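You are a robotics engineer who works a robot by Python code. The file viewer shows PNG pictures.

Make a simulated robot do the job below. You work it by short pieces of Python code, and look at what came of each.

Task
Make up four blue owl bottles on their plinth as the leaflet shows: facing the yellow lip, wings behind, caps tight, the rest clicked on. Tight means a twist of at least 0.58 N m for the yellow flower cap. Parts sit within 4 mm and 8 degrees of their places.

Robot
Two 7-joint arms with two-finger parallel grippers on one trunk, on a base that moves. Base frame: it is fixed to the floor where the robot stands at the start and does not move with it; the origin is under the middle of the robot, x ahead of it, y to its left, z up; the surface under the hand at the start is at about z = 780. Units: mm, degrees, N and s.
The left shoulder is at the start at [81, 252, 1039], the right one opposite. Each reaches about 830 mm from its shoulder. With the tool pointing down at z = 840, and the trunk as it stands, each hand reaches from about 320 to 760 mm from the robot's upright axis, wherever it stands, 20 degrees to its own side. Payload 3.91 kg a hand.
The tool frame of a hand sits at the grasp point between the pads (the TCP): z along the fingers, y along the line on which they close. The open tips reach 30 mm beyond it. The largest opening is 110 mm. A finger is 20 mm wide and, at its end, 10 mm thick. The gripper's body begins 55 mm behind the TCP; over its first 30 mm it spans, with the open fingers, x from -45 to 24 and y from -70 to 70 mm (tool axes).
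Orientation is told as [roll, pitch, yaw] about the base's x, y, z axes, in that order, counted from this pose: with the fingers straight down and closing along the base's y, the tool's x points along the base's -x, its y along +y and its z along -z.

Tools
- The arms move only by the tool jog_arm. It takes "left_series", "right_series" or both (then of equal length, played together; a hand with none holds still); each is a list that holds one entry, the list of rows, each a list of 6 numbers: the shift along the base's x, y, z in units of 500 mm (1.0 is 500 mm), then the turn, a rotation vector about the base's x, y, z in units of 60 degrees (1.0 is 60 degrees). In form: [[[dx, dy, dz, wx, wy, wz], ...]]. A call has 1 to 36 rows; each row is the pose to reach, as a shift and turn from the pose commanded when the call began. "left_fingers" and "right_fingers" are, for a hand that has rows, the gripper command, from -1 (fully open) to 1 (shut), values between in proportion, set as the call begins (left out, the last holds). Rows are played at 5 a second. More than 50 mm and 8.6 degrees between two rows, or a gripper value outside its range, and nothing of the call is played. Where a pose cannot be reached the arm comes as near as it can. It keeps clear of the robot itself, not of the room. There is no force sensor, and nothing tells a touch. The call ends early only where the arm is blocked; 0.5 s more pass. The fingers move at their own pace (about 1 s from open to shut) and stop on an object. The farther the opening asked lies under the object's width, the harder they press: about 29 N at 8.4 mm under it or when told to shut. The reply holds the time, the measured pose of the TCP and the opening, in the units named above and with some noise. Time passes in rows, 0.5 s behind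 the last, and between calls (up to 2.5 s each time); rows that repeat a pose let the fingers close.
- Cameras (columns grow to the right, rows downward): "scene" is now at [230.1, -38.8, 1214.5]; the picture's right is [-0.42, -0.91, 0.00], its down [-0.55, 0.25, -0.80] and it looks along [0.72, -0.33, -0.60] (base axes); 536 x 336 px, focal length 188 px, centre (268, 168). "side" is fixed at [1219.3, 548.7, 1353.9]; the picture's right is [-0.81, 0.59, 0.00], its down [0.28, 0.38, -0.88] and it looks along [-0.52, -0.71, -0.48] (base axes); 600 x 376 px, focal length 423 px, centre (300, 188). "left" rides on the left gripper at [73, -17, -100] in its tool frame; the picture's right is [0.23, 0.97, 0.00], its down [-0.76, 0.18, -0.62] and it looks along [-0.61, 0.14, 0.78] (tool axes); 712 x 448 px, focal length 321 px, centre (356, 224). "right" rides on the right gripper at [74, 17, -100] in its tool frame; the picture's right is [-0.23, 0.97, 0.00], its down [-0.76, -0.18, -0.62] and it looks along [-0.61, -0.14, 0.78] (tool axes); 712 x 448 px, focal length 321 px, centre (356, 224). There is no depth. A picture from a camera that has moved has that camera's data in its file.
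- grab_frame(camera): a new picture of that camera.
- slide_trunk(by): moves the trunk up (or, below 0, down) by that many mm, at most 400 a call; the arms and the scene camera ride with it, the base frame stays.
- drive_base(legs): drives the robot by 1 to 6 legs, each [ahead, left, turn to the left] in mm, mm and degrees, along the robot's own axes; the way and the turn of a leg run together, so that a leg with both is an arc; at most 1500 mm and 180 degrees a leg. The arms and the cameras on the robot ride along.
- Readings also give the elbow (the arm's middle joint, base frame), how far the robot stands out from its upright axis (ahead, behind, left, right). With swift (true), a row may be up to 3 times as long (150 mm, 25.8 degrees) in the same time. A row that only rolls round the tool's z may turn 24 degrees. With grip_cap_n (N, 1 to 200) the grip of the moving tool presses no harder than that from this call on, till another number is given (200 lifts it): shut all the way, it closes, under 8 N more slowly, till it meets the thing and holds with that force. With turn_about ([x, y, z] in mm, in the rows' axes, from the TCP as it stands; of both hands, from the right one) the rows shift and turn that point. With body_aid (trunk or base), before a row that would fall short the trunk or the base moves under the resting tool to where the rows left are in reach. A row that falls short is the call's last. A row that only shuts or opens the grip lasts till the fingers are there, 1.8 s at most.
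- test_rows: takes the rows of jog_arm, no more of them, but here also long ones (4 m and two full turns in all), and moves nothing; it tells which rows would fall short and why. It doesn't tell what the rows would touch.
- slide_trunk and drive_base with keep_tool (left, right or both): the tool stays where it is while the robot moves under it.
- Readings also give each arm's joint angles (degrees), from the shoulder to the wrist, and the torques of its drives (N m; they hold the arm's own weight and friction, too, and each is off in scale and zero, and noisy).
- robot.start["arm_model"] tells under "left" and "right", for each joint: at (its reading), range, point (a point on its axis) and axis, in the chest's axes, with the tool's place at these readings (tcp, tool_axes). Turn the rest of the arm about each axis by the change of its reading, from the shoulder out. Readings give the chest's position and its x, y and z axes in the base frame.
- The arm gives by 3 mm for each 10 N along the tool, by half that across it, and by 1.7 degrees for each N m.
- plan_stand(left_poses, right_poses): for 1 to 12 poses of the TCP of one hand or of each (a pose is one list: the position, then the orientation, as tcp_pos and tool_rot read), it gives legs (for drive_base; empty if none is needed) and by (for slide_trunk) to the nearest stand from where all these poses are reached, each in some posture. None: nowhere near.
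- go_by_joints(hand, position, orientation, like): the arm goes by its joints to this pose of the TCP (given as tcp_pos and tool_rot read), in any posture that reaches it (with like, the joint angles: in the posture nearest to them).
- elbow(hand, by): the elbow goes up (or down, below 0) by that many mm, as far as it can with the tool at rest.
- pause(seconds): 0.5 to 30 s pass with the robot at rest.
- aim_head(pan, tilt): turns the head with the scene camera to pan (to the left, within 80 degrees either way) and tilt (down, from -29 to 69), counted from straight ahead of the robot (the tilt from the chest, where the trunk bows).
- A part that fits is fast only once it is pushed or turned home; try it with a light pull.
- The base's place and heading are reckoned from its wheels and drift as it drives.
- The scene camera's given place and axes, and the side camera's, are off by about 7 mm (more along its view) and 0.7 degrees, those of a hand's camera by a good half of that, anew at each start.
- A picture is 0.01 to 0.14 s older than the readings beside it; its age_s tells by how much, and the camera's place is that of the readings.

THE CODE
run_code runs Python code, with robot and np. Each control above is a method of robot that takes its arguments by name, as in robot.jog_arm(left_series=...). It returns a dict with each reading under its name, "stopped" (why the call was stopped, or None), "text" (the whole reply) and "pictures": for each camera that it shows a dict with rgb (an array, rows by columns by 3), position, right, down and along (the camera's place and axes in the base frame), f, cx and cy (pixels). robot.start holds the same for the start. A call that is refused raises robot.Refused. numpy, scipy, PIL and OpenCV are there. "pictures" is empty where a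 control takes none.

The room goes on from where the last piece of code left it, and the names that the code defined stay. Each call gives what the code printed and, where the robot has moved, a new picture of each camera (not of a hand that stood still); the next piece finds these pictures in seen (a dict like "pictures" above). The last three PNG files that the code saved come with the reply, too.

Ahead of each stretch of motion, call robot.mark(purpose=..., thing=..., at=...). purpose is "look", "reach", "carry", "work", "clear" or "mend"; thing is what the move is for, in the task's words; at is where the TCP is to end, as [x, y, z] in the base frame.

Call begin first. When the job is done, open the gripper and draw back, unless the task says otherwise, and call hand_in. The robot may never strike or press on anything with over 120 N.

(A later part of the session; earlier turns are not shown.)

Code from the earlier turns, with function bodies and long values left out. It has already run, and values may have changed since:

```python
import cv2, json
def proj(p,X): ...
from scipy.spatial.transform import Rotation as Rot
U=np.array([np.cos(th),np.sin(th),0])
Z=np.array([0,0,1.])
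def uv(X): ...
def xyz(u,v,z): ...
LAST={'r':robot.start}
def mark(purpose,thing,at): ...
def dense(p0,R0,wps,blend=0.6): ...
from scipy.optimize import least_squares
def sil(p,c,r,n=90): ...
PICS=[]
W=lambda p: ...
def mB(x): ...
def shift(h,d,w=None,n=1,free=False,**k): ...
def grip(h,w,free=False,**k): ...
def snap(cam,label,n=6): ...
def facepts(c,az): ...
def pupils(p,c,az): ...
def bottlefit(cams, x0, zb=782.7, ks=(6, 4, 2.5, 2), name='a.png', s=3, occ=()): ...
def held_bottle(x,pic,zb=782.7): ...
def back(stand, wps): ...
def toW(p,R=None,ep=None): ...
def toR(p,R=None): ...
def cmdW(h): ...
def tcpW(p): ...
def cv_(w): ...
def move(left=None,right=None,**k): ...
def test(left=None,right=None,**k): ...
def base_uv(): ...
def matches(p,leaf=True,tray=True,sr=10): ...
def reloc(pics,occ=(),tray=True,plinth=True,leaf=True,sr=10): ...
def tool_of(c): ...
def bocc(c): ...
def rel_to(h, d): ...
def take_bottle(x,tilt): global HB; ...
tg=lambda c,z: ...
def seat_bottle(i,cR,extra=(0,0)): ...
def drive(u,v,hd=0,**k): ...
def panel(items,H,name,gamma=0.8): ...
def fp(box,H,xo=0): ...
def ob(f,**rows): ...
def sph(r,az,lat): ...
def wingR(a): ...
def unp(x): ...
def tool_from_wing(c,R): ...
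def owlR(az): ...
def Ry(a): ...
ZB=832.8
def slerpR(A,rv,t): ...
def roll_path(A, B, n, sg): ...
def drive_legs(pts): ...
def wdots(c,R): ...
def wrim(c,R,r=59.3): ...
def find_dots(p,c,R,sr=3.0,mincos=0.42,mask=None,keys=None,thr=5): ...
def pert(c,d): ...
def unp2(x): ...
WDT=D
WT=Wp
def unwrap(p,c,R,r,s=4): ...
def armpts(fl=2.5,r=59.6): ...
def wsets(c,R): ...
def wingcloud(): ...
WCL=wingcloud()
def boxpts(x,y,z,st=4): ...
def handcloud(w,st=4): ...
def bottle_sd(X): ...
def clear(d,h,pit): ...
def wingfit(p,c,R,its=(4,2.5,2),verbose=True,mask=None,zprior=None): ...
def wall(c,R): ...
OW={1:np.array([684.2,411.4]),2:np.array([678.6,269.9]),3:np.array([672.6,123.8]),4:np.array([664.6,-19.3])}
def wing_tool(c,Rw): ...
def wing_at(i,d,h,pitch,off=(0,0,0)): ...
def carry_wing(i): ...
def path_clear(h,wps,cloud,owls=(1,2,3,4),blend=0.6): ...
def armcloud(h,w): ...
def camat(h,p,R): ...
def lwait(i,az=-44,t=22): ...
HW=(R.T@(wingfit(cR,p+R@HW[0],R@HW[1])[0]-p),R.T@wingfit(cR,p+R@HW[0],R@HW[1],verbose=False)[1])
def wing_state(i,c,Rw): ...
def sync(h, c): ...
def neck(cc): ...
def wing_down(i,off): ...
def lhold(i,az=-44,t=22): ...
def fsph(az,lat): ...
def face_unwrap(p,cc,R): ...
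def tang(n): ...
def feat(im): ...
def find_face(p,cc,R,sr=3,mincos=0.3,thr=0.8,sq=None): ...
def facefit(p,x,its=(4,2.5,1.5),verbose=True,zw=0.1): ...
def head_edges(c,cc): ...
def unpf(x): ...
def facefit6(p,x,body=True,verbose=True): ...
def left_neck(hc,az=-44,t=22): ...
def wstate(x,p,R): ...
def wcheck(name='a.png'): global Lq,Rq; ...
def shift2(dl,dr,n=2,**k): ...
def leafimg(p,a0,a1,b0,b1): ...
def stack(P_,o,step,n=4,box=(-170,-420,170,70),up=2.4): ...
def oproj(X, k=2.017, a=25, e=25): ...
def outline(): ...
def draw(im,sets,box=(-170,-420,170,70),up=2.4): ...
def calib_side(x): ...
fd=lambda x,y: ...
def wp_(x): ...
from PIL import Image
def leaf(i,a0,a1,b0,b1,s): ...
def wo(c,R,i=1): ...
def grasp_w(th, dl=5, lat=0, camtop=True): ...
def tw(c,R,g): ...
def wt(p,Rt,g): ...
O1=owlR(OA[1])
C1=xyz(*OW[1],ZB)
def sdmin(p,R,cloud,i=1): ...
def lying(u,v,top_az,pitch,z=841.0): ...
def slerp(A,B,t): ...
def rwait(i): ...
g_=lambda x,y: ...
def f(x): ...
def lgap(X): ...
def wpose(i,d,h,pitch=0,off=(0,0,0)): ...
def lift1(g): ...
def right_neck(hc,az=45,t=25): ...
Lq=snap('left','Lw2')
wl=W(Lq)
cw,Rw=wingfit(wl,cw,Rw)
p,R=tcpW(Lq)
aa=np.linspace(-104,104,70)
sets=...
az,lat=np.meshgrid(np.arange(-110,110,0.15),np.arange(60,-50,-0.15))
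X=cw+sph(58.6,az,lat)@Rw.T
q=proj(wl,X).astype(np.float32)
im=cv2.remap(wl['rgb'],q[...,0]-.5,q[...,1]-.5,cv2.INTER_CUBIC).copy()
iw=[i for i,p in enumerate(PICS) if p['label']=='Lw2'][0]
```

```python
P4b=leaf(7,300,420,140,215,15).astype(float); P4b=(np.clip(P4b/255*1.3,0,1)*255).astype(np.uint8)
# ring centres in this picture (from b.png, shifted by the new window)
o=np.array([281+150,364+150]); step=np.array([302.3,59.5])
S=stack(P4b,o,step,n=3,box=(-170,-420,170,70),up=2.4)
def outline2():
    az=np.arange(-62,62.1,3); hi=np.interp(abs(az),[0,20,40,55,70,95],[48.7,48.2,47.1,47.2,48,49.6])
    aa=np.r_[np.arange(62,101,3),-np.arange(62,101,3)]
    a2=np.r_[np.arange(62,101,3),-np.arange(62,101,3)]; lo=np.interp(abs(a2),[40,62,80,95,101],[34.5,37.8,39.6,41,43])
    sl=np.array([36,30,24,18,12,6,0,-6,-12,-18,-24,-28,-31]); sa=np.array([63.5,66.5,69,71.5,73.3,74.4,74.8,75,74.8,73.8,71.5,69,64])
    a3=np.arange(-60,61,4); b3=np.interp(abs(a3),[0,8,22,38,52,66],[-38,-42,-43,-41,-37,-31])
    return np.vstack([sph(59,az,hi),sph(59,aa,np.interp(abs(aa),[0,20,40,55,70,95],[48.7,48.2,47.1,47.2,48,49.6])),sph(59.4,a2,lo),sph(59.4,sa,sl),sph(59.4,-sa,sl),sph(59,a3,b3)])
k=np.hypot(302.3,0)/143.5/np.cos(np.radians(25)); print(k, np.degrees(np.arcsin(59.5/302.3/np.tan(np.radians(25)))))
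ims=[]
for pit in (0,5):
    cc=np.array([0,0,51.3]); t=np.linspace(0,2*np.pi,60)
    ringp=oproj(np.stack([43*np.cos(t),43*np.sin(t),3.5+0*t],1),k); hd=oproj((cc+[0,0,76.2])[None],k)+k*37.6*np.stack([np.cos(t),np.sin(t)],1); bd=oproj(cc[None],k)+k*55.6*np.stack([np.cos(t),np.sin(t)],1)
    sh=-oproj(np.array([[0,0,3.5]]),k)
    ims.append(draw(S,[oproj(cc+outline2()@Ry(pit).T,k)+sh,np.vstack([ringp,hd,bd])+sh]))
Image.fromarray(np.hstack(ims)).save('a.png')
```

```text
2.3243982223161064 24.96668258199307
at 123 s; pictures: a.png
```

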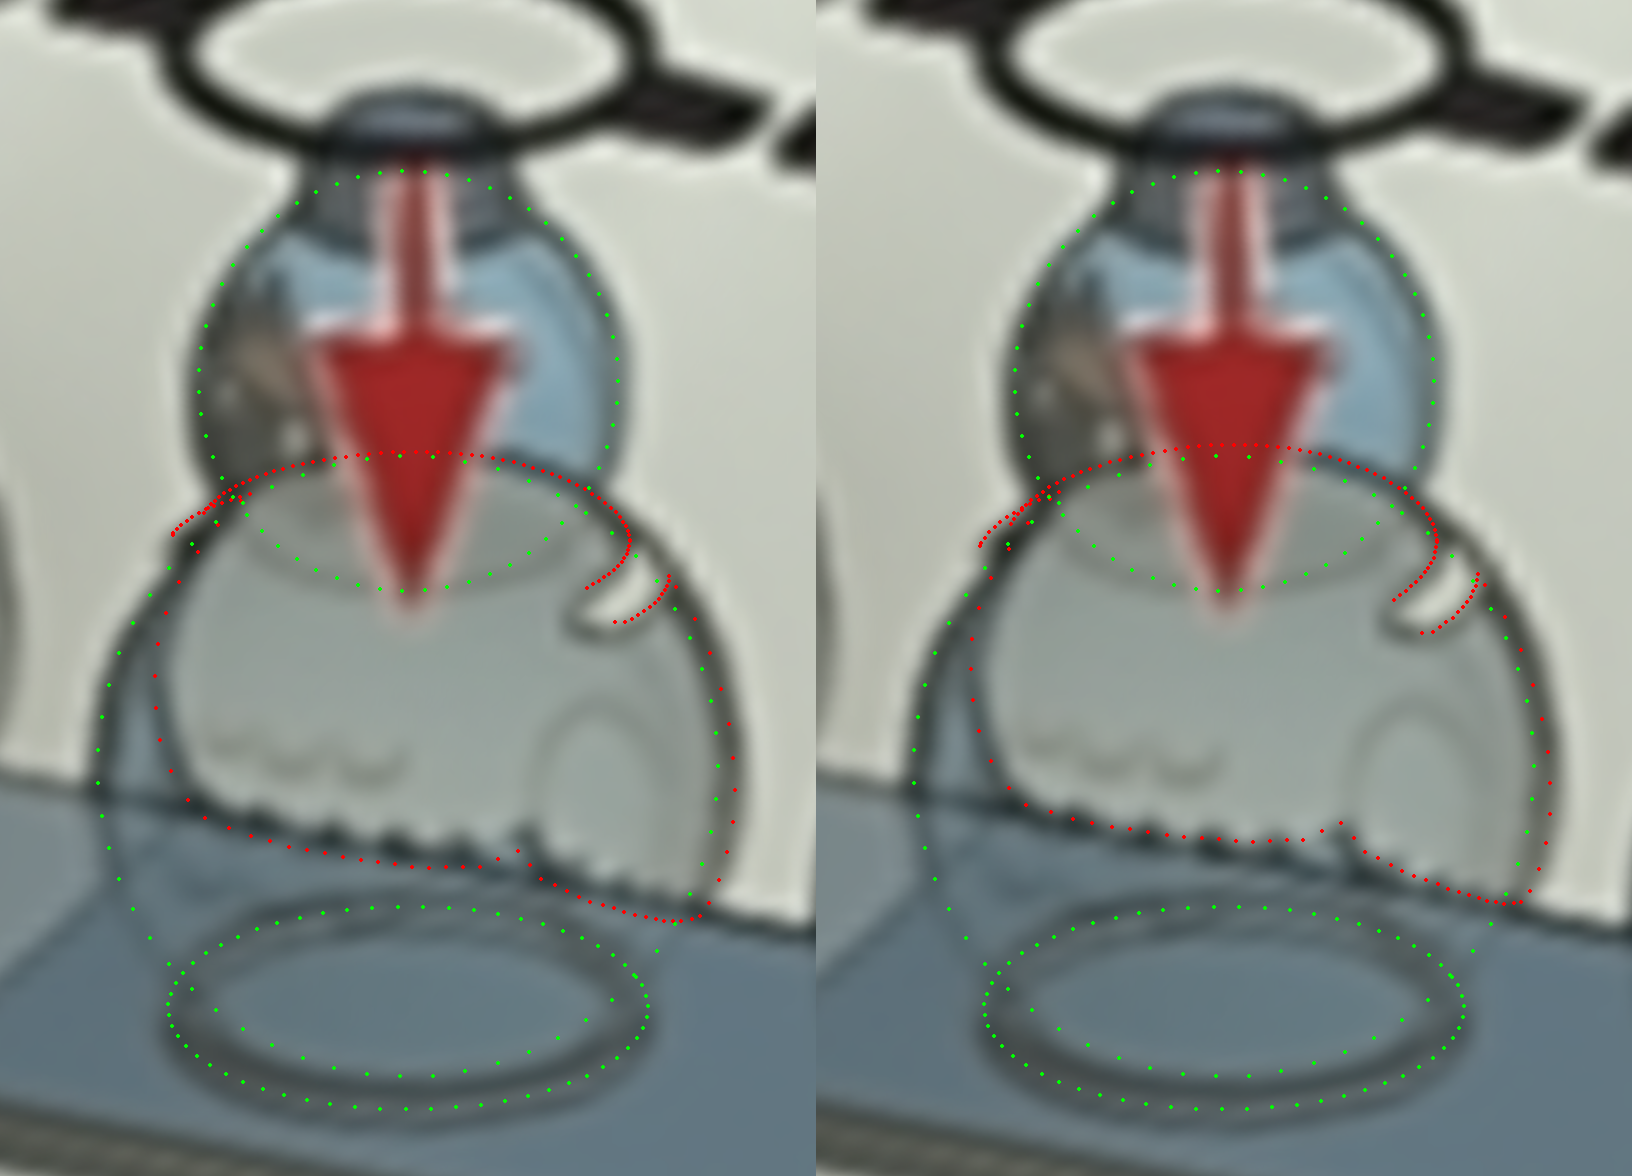

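```python
def unw(w,c,R,r=58.6,st=0.15,grid=True):
    az,lat=np.meshgrid(np.arange(-110,110,st),np.arange(60,-55,-st))
    X=c+sph(r,az,lat)@R.T; q=proj(w,X).astype(np.float32)
    im=cv2.remap(w['rgb'],q[...,0]-.5,q[...,1]-.5,cv2.INTER_CUBIC).copy(); im=(255*(im/255.)**0.8).astype(np.uint8)
    if grid:
        for a in range(-100,101,20): im[::6,int((a+110)/st)]=(255,0,0)
        for l in range(-50,60,10): im[int((60-l)/st),::6]=(255,0,0)
    return im
for k,nm in ((53,'a.png'),(54,'b.png')):
    w=W(PICS[k]); 
    if k==53: c,R=WT[1]
    else: p,Rt=tcpW(PICS[k]); c,R=p+Rt@HW[0],Rt@HW[1]
    c,R=wingfit(w,c,R); print(uv(c)); globals()['wp%d'%k]=(w,c,R)
    Image.fromarray(unw(w,c,R)).save(nm)
Image.fromarray(leaf(7,272,314,236,266,32)).save('c.png')
```

```text
dots 20 rms px 0.21 sd [0.27, 0.28, 0.16, 0.25, 0.25, 0.3]
[ 763.8 -213.5  841.7]
dots 18 rms px 0.22 sd [0.35, 0.34, 0.2, 0.28, 0.35, 0.37]
[ 763.8 -213.6  842. ]
at 123 s; pictures: a.png, b.png, c.png
```

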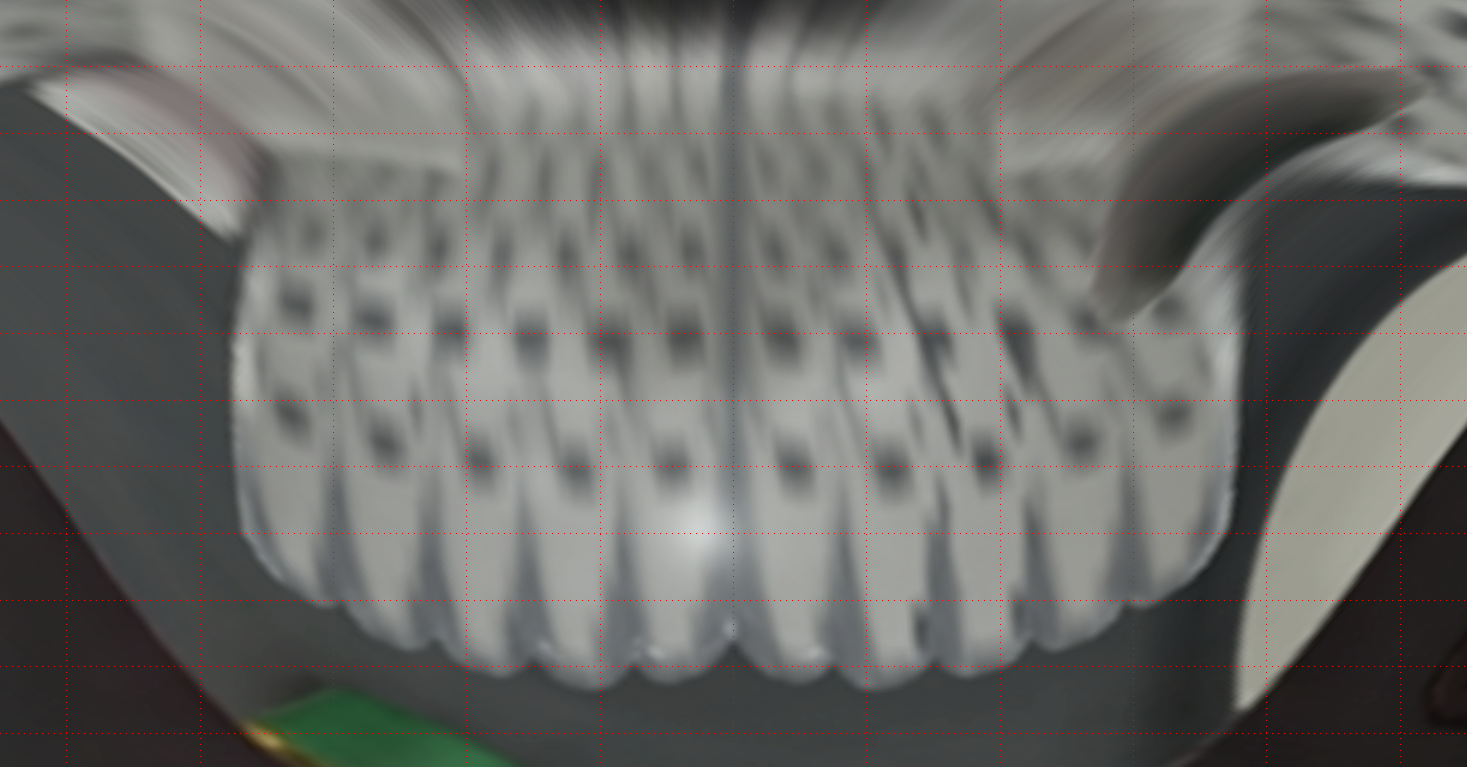

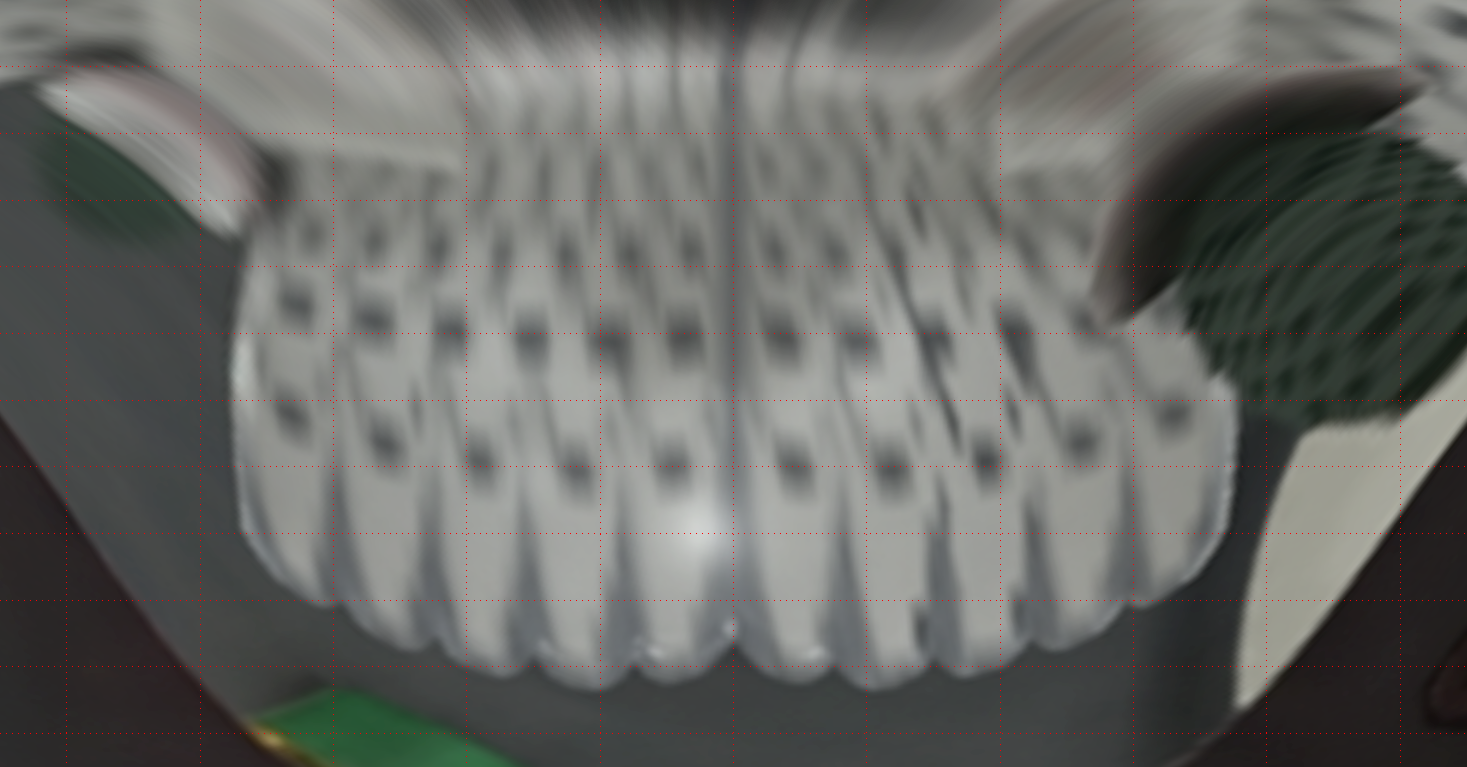

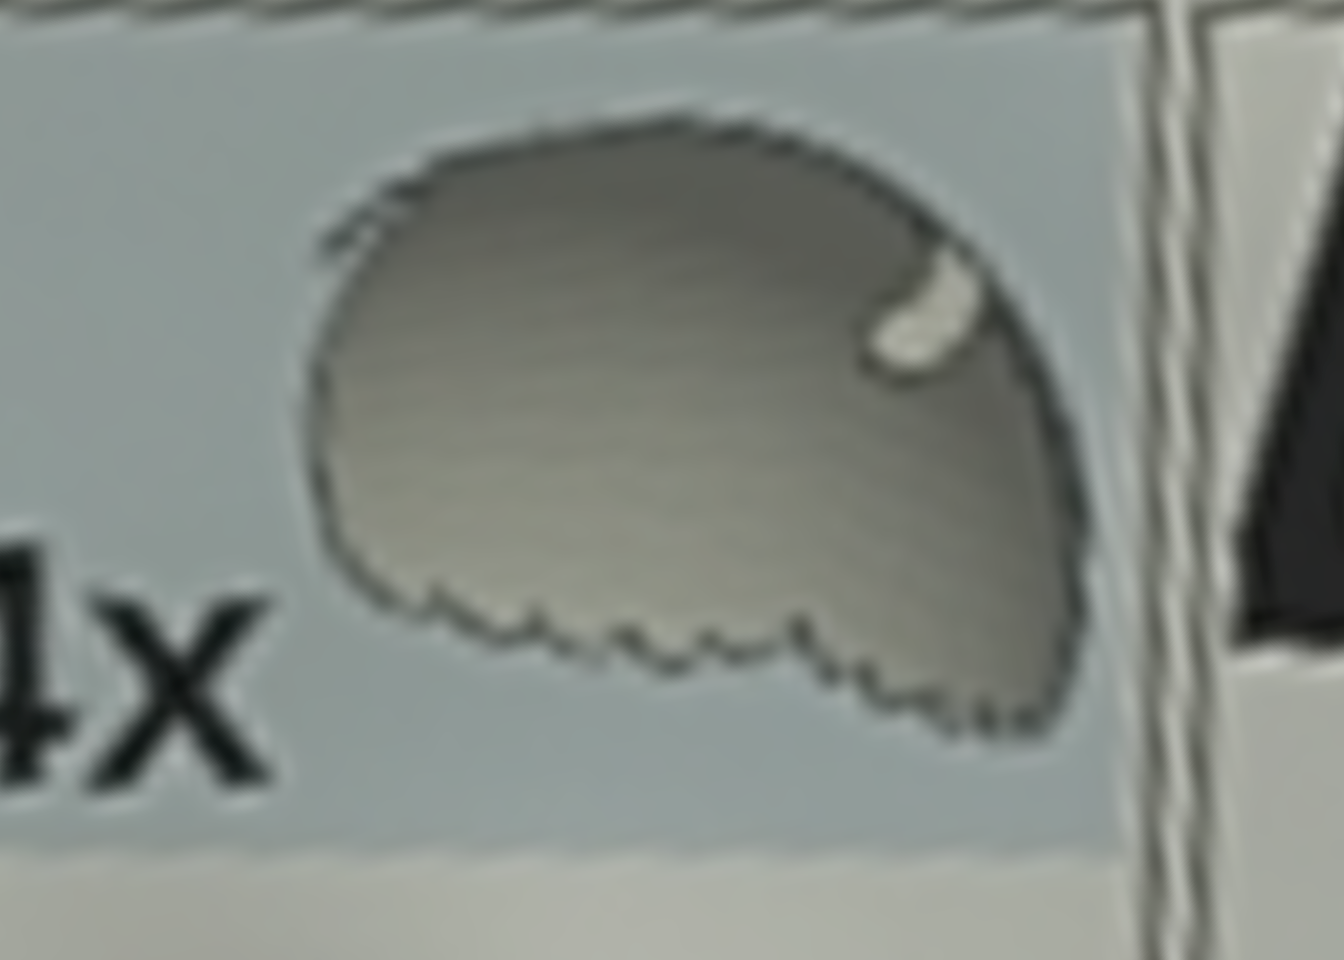

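```python
from scipy.spatial import cKDTree
from scipy.interpolate import PchipInterpolator
edge=np.array([(63.2,37.2),(67.2,30),(71.3,20),(73.5,10),(74.6,0),(75,-10),(74,-19.5),(70.7,-24.8),(65,-28.8),(61.2,-30.6),(58.8,-30.3),(55.2,-34.2),(48.2,-37.4),(44.3,-36.2),(40.2,-40),(34.5,-41.3),(29.7,-39),(26,-42.2),(20.7,-43.2),(15,-40.2),(10.2,-42.3),(4.2,-40.5),(0,-36.8)])
top=np.array([(0,48.7),(20,48.2),(40,47.1),(55,47.2),(70,48),(85,49),(95,49.5),(101,48.8),(104,46.5),(104.5,44.5),(102,42.3),(95,41),(80,39.6),(63.2,37.8)])
def dn(A,st=0.4):
    s=np.r_[0,np.cumsum(np.hypot(*np.diff(A,axis=0).T))]; t=np.arange(0,s[-1],st); return np.stack([np.interp(t,s,A[:,0]),np.interp(t,s,A[:,1])],1)
OL=np.vstack([dn(edge),dn(top)]); 
def ol3(r=59.5): return np.vstack([sph(r,OL[:,0],OL[:,1]),sph(r,-OL[:,0],OL[:,1])])
ic=leaf(7,272,314,236,266,32)
pts=np.array([(345,300),(320,380),(316,450),(328,530),(355,578),(392,604),(415,612),(500,637),(595,655),(672,666),(748,656),(835,675),(890,704),(960,730),(1030,735),(1062,690),(1080,610),(1082,520),(870,185),(790,145),(690,122),(560,138),(440,162),(868,345),(905,378),(955,355),(905,300),(330,245)],float)
notch=np.array([(435,597),(535,612),(622,636),(706,638),(797,627)],float); N3=sph(59.5,-np.array([58.8,44.3,29.7,15,0]),np.array([-30.3,-36.2,-39,-40.2,-36.8]))
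def fi(x,free):
    a,e=(x[4],x[5]) if free else (25,25)
    P=oproj(ol3()@Ry(x[3]).T,x[0],a,e)+x[1:3]; d=cKDTree(P).query(pts)[0]
    return np.r_[d,((oproj(N3@Ry(x[3]).T,x[0],a,e)+x[1:3])-notch).ravel()*0.7]/5
ims=[]
for free in (False,True):
    s=least_squares(lambda x:fi(x,free),[7.3,652,500,3,25,25][:6 if free else 4],loss='soft_l1',diff_step=1e-3); x=s.x; print(np.round(x,2),np.round(np.sqrt((s.fun**2).mean())*5,1),np.round(np.sqrt(np.diag(np.linalg.pinv(s.jac.T@s.jac))),2))
    P=oproj(ol3()[::4]@Ry(x[3]).T,x[0],*(x[4:6] if free else (25,25)))+x[1:3]
    ims.append(draw(ic,[P],(0,0),1)[50:800,270:1130])
Image.fromarray(np.hstack(ims)).save('a.png')
```

```text
[  7.4 645.5 553.5   3.8] 3.9 [0.  1.8 2.9 0.6]
[  7.4 645.4 553.6   3.5  25.   25.2] 3.9 [0.  2.4 3.2 1.1 0.5 0.8]
at 123 s; pictures: a.png
```

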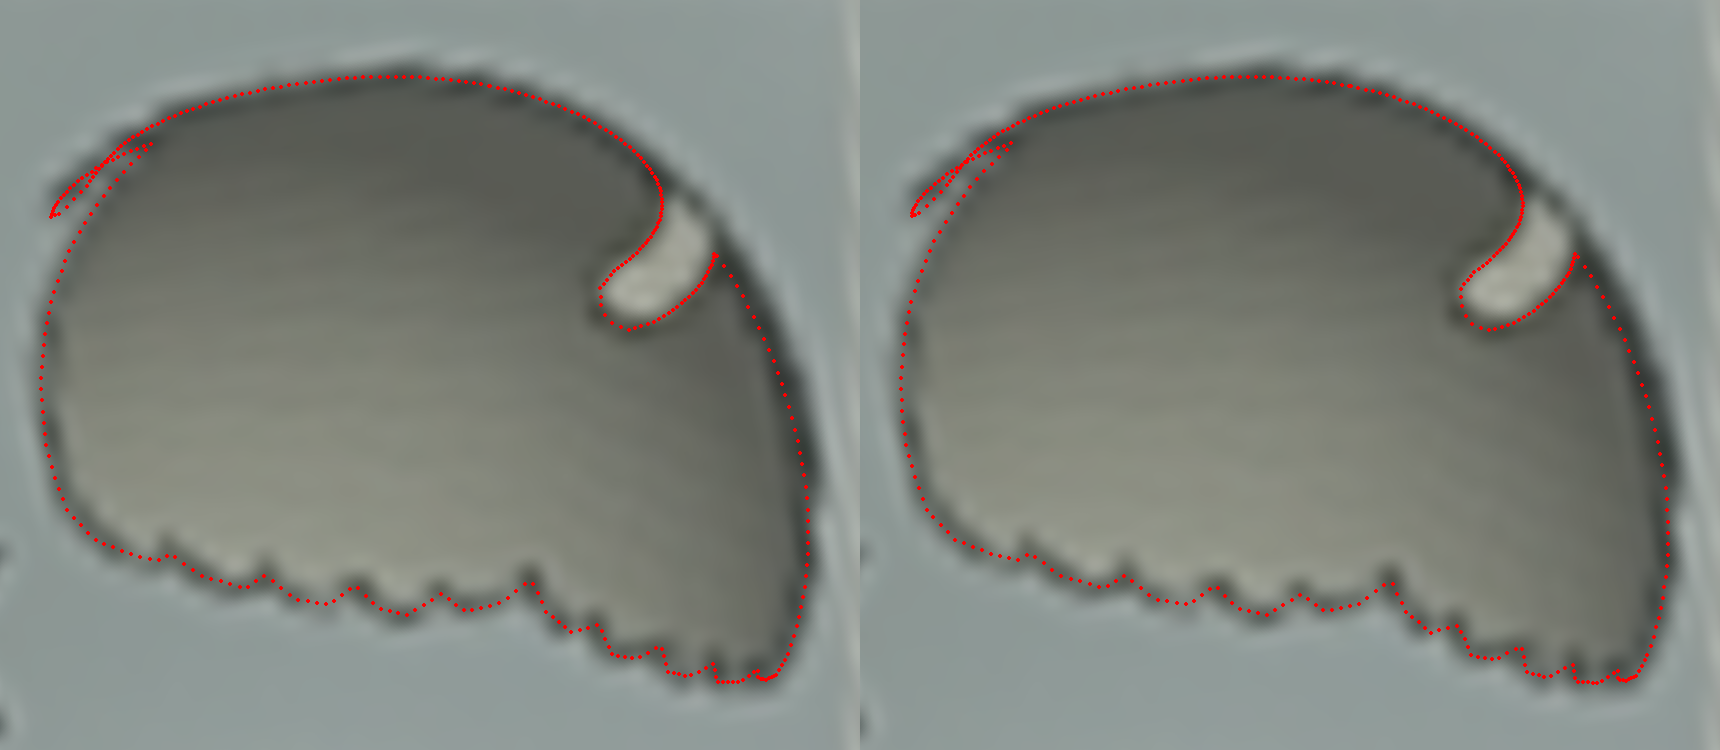

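```python
PIT=3.8
cc=np.array([0,0,51.3]); t=np.linspace(0,2*np.pi,90); sh=-oproj(np.array([[0,0,3.5]]),k:=2.3244)
def model(k):
    hd=oproj((cc+[0,0,76.2])[None],k)+k*38*np.stack([np.cos(t),np.sin(t)],1); bd=oproj(cc[None],k)+k*55.6*np.stack([np.cos(t),np.sin(t)],1)
    rg=oproj(np.stack([41*np.cos(t),41*np.sin(t),7+0*t],1),k)
    return [oproj(cc+ol3()[::5]@Ry(PIT).T,k)+sh,np.vstack([rg,hd,bd])+sh]
a=draw(S,model(k))
# from above
PA=leaf(8,310,420,40,80,15).astype(float); PA=(np.clip(PA/255*1.7,0,1)**0.8*255).astype(np.uint8)
Image.fromarray(PA).save('b.png'); Image.fromarray(np.hstack([a,S])).save('a.png')
```

```text
at 123 s; pictures: b.png, a.png
```

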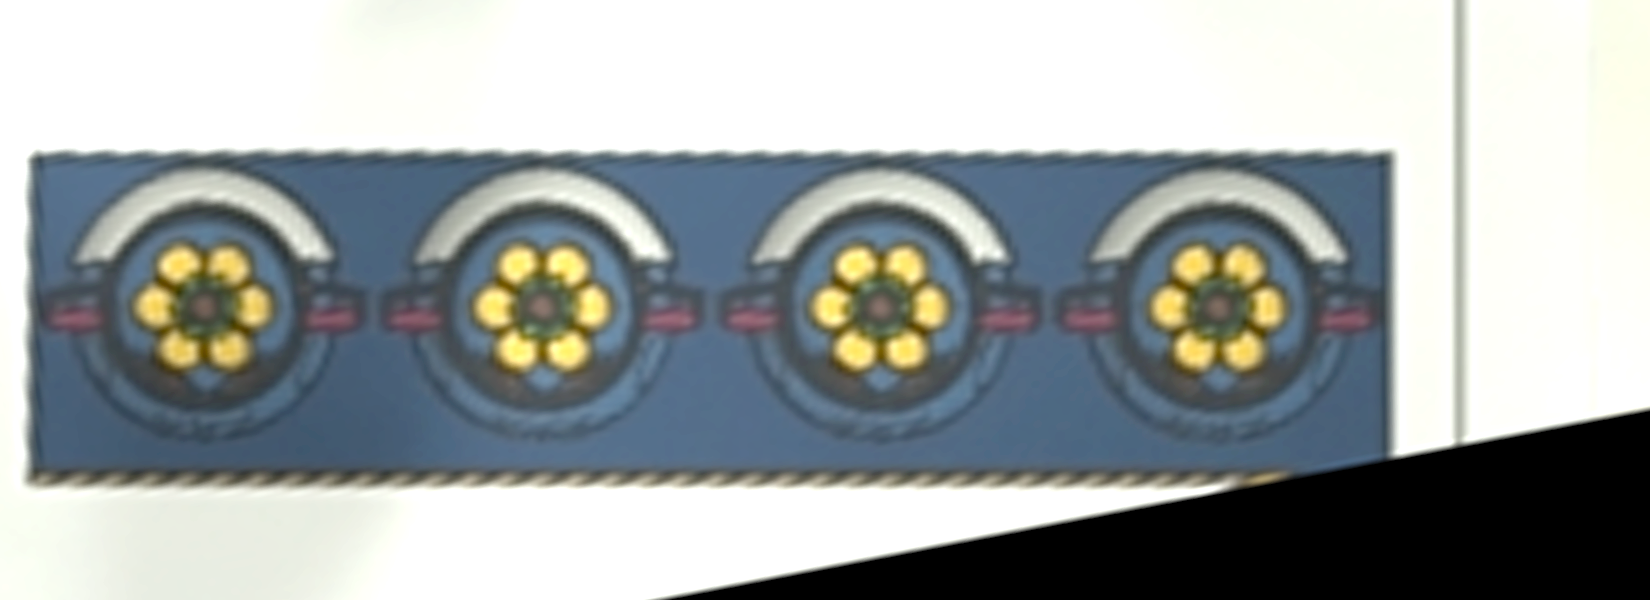

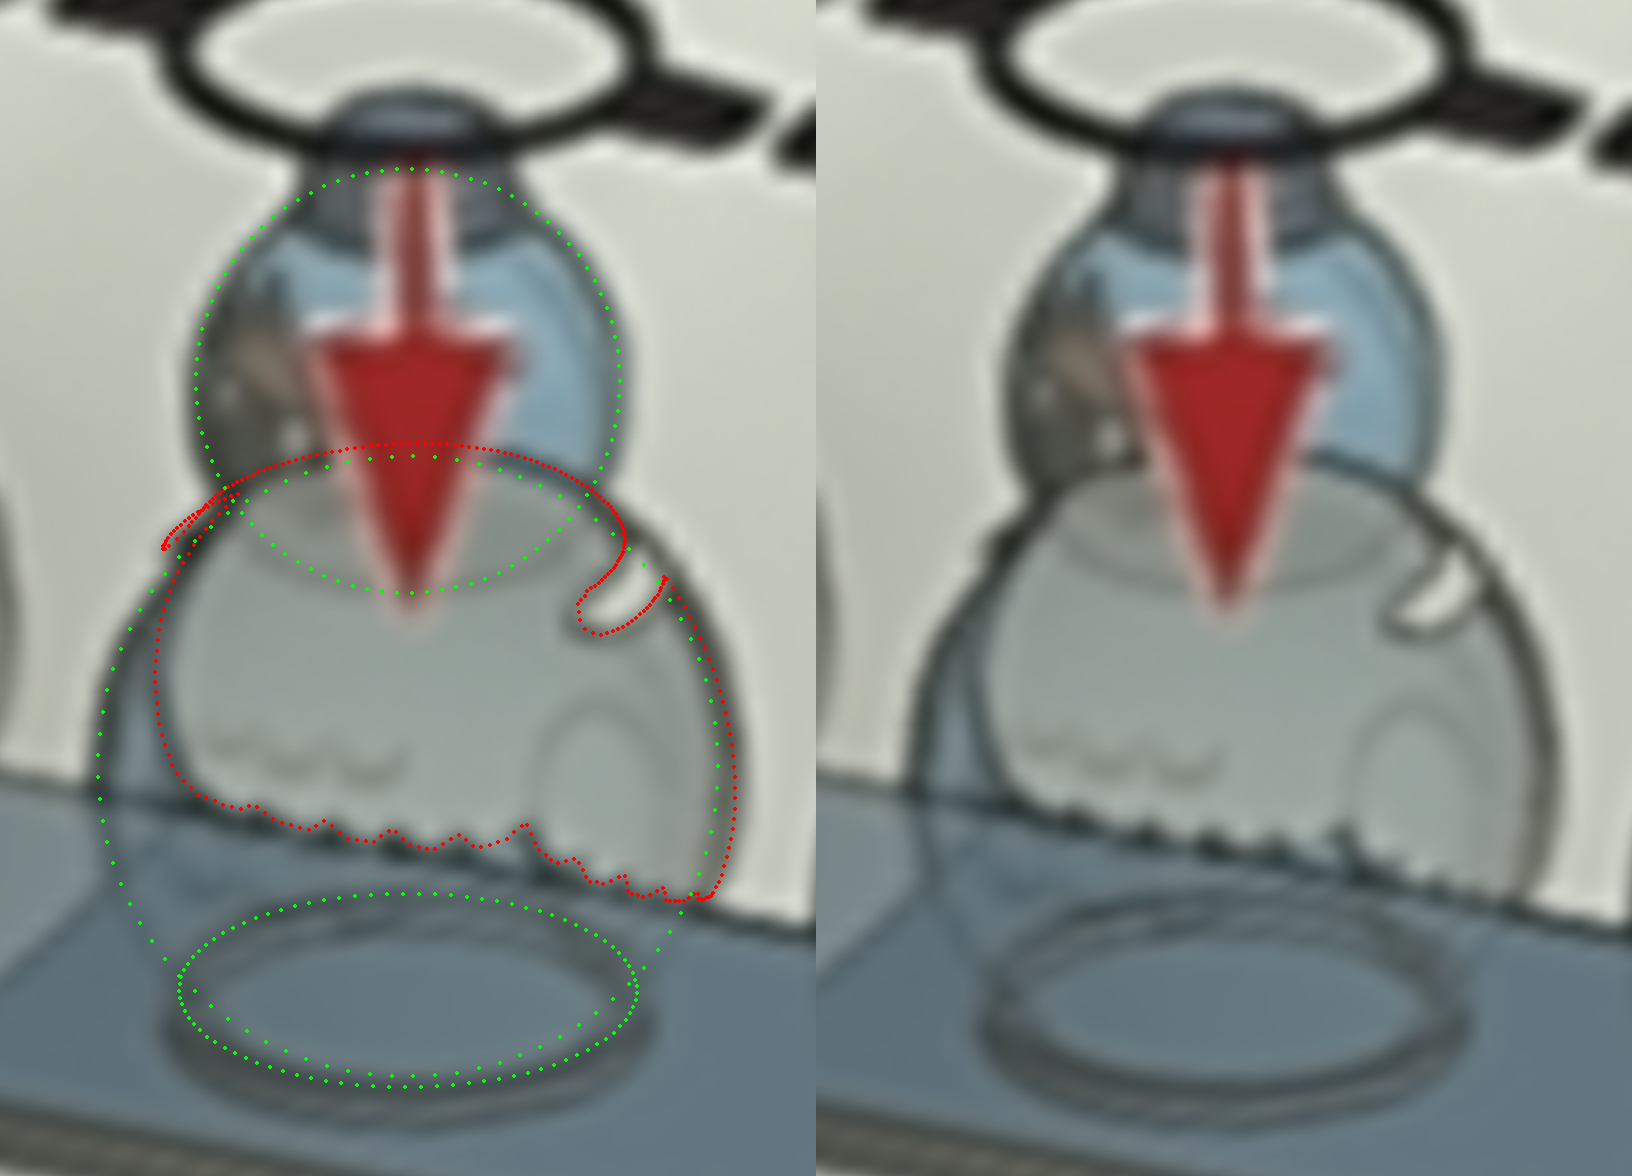

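```python
g8=grasp_w(11,6,7,camtop=False)
pL,RL=tw(cw,Rw,g8); print(uv(pL),lgap(pL+armcloud('left',106)@RL.T))
p,R=tcpW(Lq); pc,Rc=cmdW('left'); print('cmd-fused',uv(pc-p))
tgtp=pL+(pc-p); tgtR=RL@R.T@Rc
test(left=[(tgtp,tgtR,12,3)])
r=move(left=[(tgtp,tgtR,12,3)],lw=102)
Lq=snap('left','Lw3'); wl=W(Lq); c2,R2=wingfit(wl,cw,Rw); p,R=tcpW(Lq)
print('tool in wing',np.round(R2.T@(p-c2),1),'want',np.round(g8[0],1),'rot',np.round(np.degrees(Rot.from_matrix(R2.T@R@g8[1].T).as_rotvec()),1))
panel([(wl,(200,0,560,300),[c2+ol3()[::6]@R2.T]+wall(c2,R2)[:1])],900,'a.png')
```

```text
[815.  422.5 864.2] 10.5
cmd-fused [ 0.1  0.4 -0.3]
6 rows: every row is in reach
  left at [817.8 420.2 863.6] lag [ 0.5  2.  -0.3] [-0.  -0.3  0.3] w 102.5 q [126, 0, -95, 42, -79, 92, -133] tq [20.43, -0.04, 5.17, 0.03, 0.06, -0.16, -0.05]
dots 18 rms px 0.57 sd [0.14, 0.46, 0.24, 0.07, 0.19, 0.51]
tool in wing [21.1 -1.8 51.8] want [22.2  0.  50. ] rot [0.3 0.4 0.1]
at 124 s; pictures: scene, left, side, a.png
```

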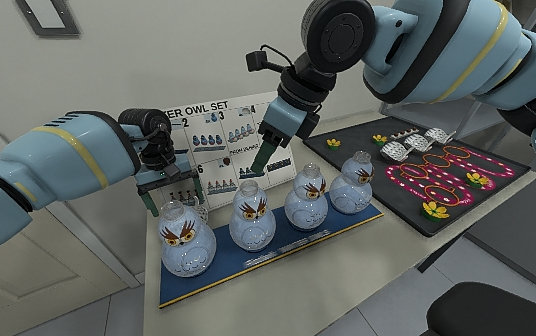

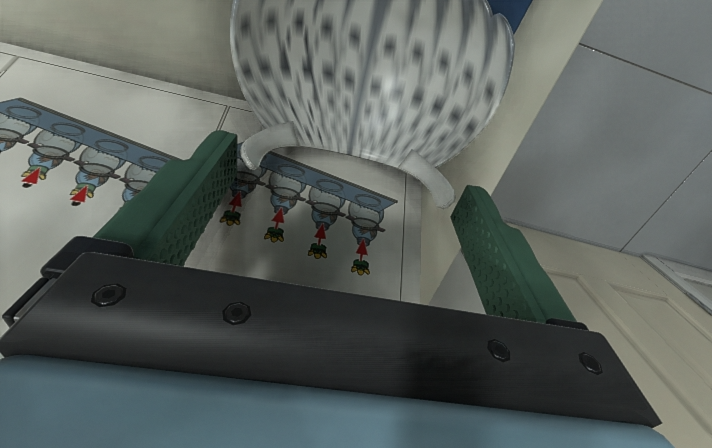

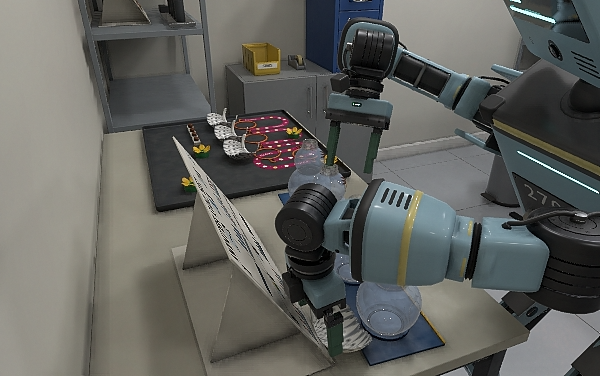

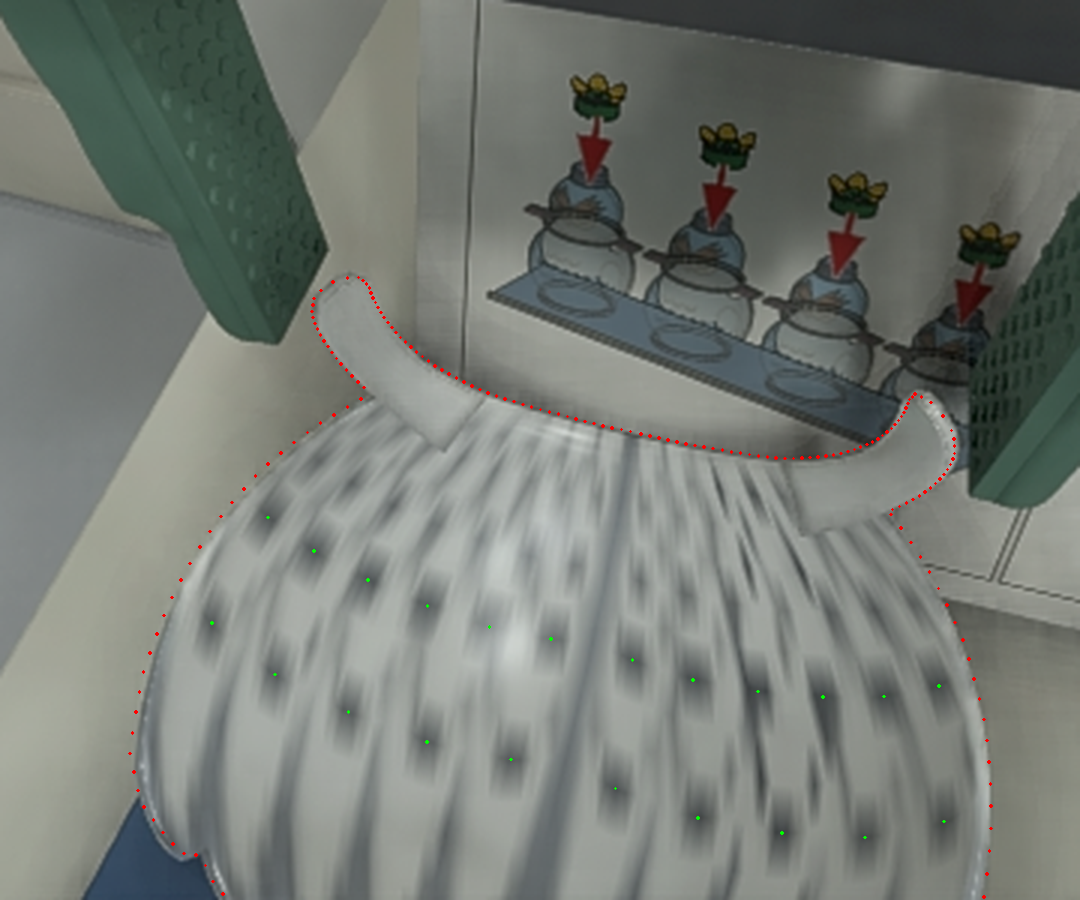

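```python
w_=LAST['r']['left_gripper_width']
corn=np.array([[sx*10,sy*w_/2,z] for sx in(-1,1) for sy in(-1,1) for z in (30,20,10,0)])
panel([(wl,(200,100,520,260),[p+corn@R.T])],700,'a.png')
d=R2@(g8[0]+np.array([-0.5,0,-0.7])-R2.T@(p-c2)); print(uv(d))
r=shift('left',toR(p+d)-toR(p),free=True)
r=grip('left',70)
Lq=snap('left','Lw4'); wl=W(Lq); c2,R2=wingfit(wl,c2,R2); p,R=tcpW(Lq)
print('tool in wing',np.round(R2.T@(p-c2),1),'want',np.round(g8[0],1),'rot',np.round(np.degrees(Rot.from_matrix(R2.T@R@g8[1].T).as_rotvec()),1))
panel([(wl,(200,0,560,300),[c2+ol3()[::6]@R2.T]+wall(c2,R2)[:1])],900,'b.png')
```

```text
[-2.5 -1.9  0.4]
  left at [816.7 418.5 864.8] lag [1.7 1.6 0.6] [-0.  -0.2  0.2] w 102.5 q [126, 0, -95, 43, -79, 92, -132] tq [20.45, -1.27, 5.43, -0.67, 0.13, 0.08, 0.06]
  left at [815.8 417.8 864.7] lag [0.2 0.3 0.2] [-0.  -0.2  0.1] w 90.2 q [126, 0, -95, 44, -79, 92, -132] tq [19.68, -1.43, 5.5, -0.94, 0.13, 0.01, 0.03]
dots 21 rms px 0.57 sd [0.12, 0.34, 0.21, 0.06, 0.16, 0.39]
tool in wing [22.2  0.5 49.4] want [22.2  0.  50. ] rot [-0.4  0.4  0.1]
at 125 s; pictures: scene, left, side, a.png, b.png
```

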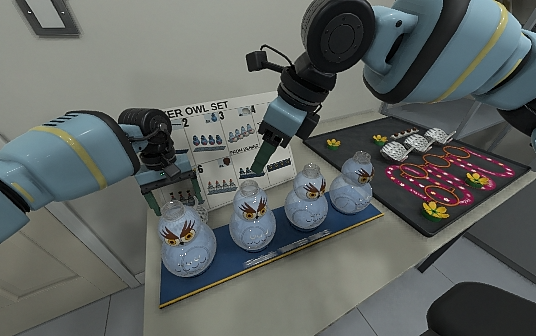

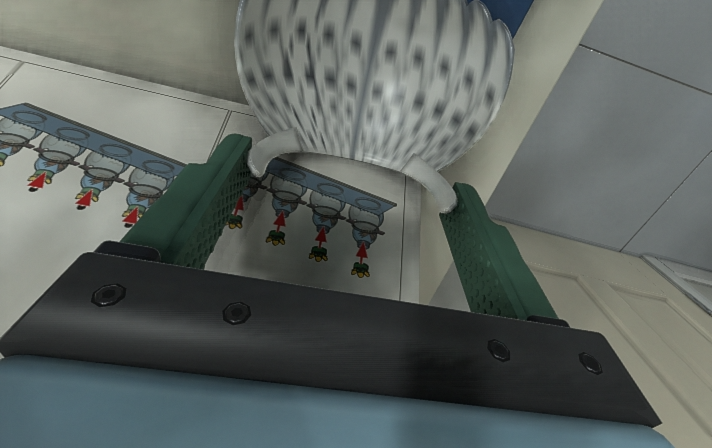

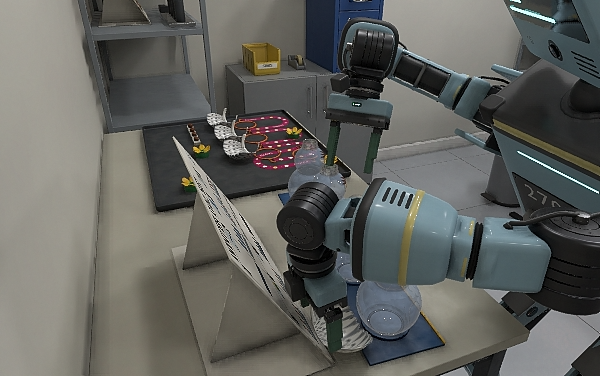

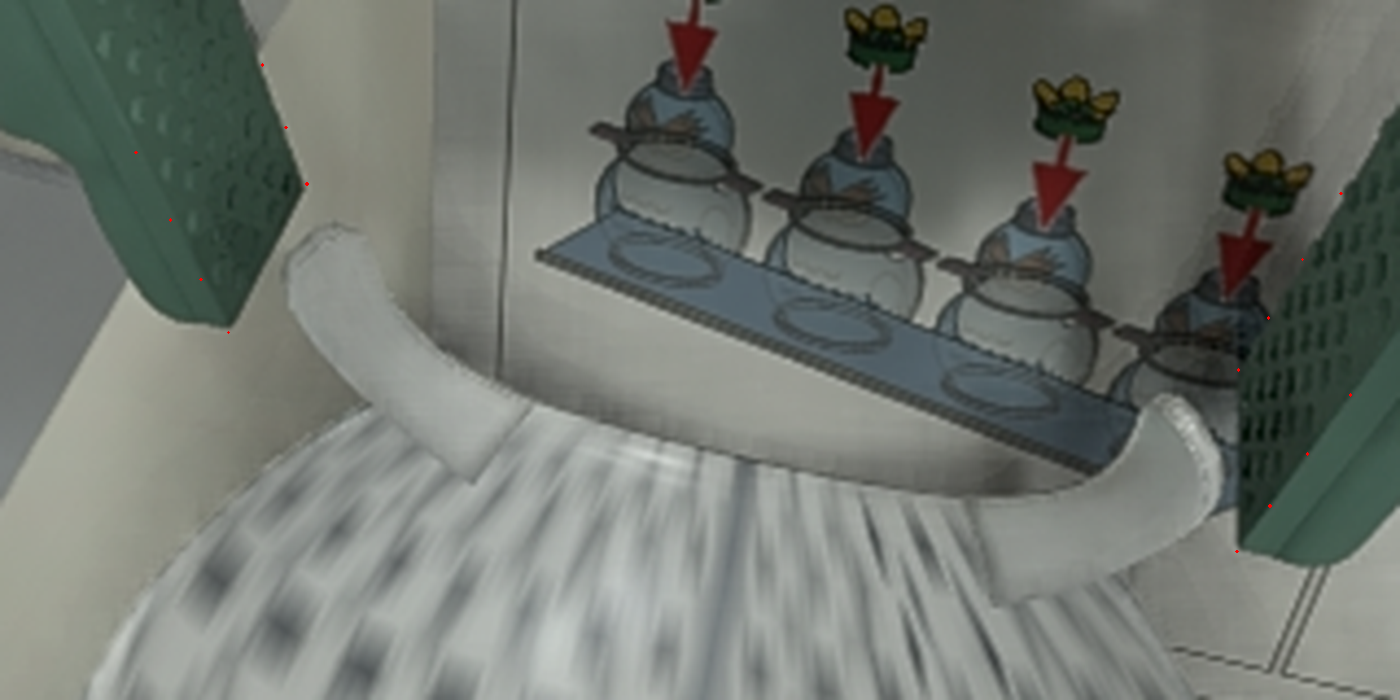

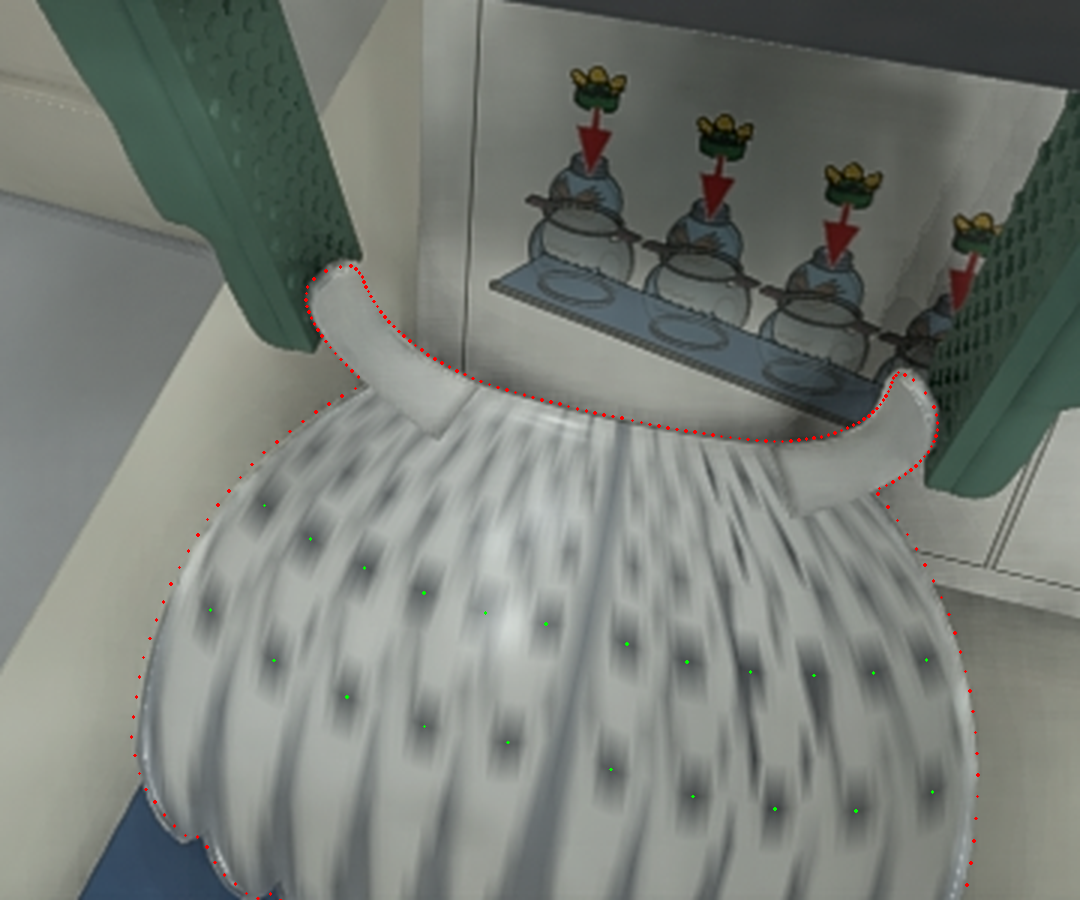

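```python
gL=(R2.T@(p-c2),R2.T@R); cw,Rw=c2,R2
pc,Rc=cmdW('left'); gC=(R2.T@(pc-c2),R2.T@Rc)
W_=[(cw+U*5+Z*11,Rw,10),(cw+U*15+Z*32,Rw,15),(cw+U*22+Z*62,Rw,25),(cw+U*18+Z*115,slerp(Rw,O1,0.2)),(xyz(752,414,1005),slerp(Rw,O1,0.6)),wpose(1,38,160,-4),wpose(1,33,112,PIT)+(25,)]
lp=[tw(w[0],w[1],gC)+tuple(w[2:]) for w in W_]
def wing_path_clear(W_,g,c0,R0,i=1,h='left',blend=0.4):
    A=dense(c0,R0,W_,blend)[::5]; out=[]; Ci=xyz(*OW[i],ZB); hc=armcloud(h,90.4)
    for a in A:
        c=a[:3];R=Rot.from_quat(a[3:]).as_matrix(); p,Rt=tw(c,R,g); X=c+WCL@R.T; H=p+hc@Rt.T
        out.append((bottle_sd(X[X[:,2]>792]-Ci).min(),lgap(X),bottle_sd(H-Ci).min(),lgap(H),H[:,2].min()))
    out=np.array(out); print('wing-bottle, wing-leaflet, hand-bottle, hand-leaflet, lowest:',np.round(out.min(0)),'at',np.round(out.argmin(0)/len(out),2))
wing_path_clear(W_,gL,cw,Rw)
test(left=lp,blend=0.4)
mark('mend','wings',toR(lp[-1][0]))
r=move(left=lp,blend=0.4)
Lq=snap('left','Lw5');Rq=snap('right','Rw5');Sq=snap('scene','Sw5')
```

```text
wing-bottle, wing-leaflet, hand-bottle, hand-leaflet, lowest: [  3.   2.  27.  12. 833.] at [0.1 0.  0.  0.  0. ]
19 rows: every row is in reach
  left at [695.6 405.9 991.2] lag [ 1.6  0.6 -1.2] [-0. -0.  0.] w 90.2 q [148, 10, -116, 128, -156, 102, -57] tq [13.17, 0.62, 6.14, -1.41, -0.75, 0.33, 0.03]
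at 130 s; pictures: scene, left, side
```

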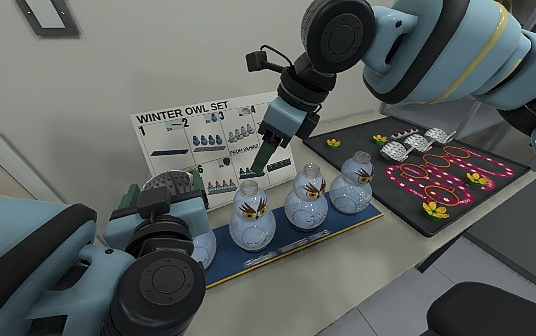

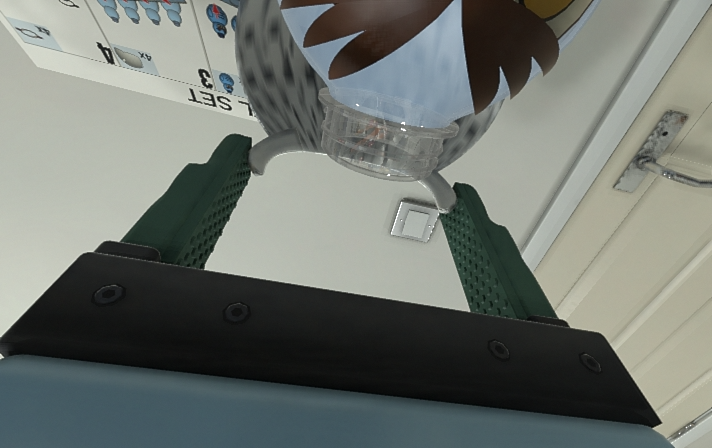

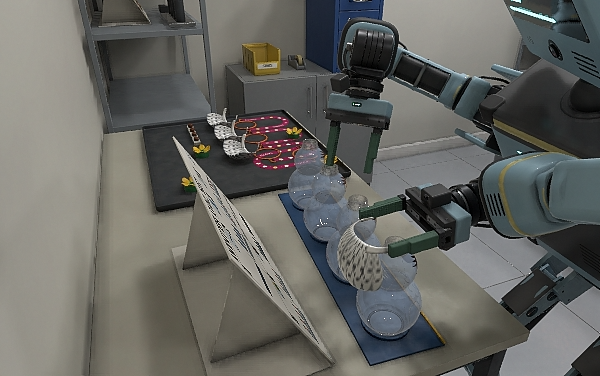

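```python
wl=W(Lq); p,R=tcpW(Lq); c,Rq_=wt(p,R,gL); hc=C1+Z*76.2
panel([(wl,(200,0,620,240),neck(hc)+[sil(wl,hc,37.6),c+ol3()[::8]@Rq_.T])],800,'a.png')
```

```text
at 130 s; pictures: a.png
```

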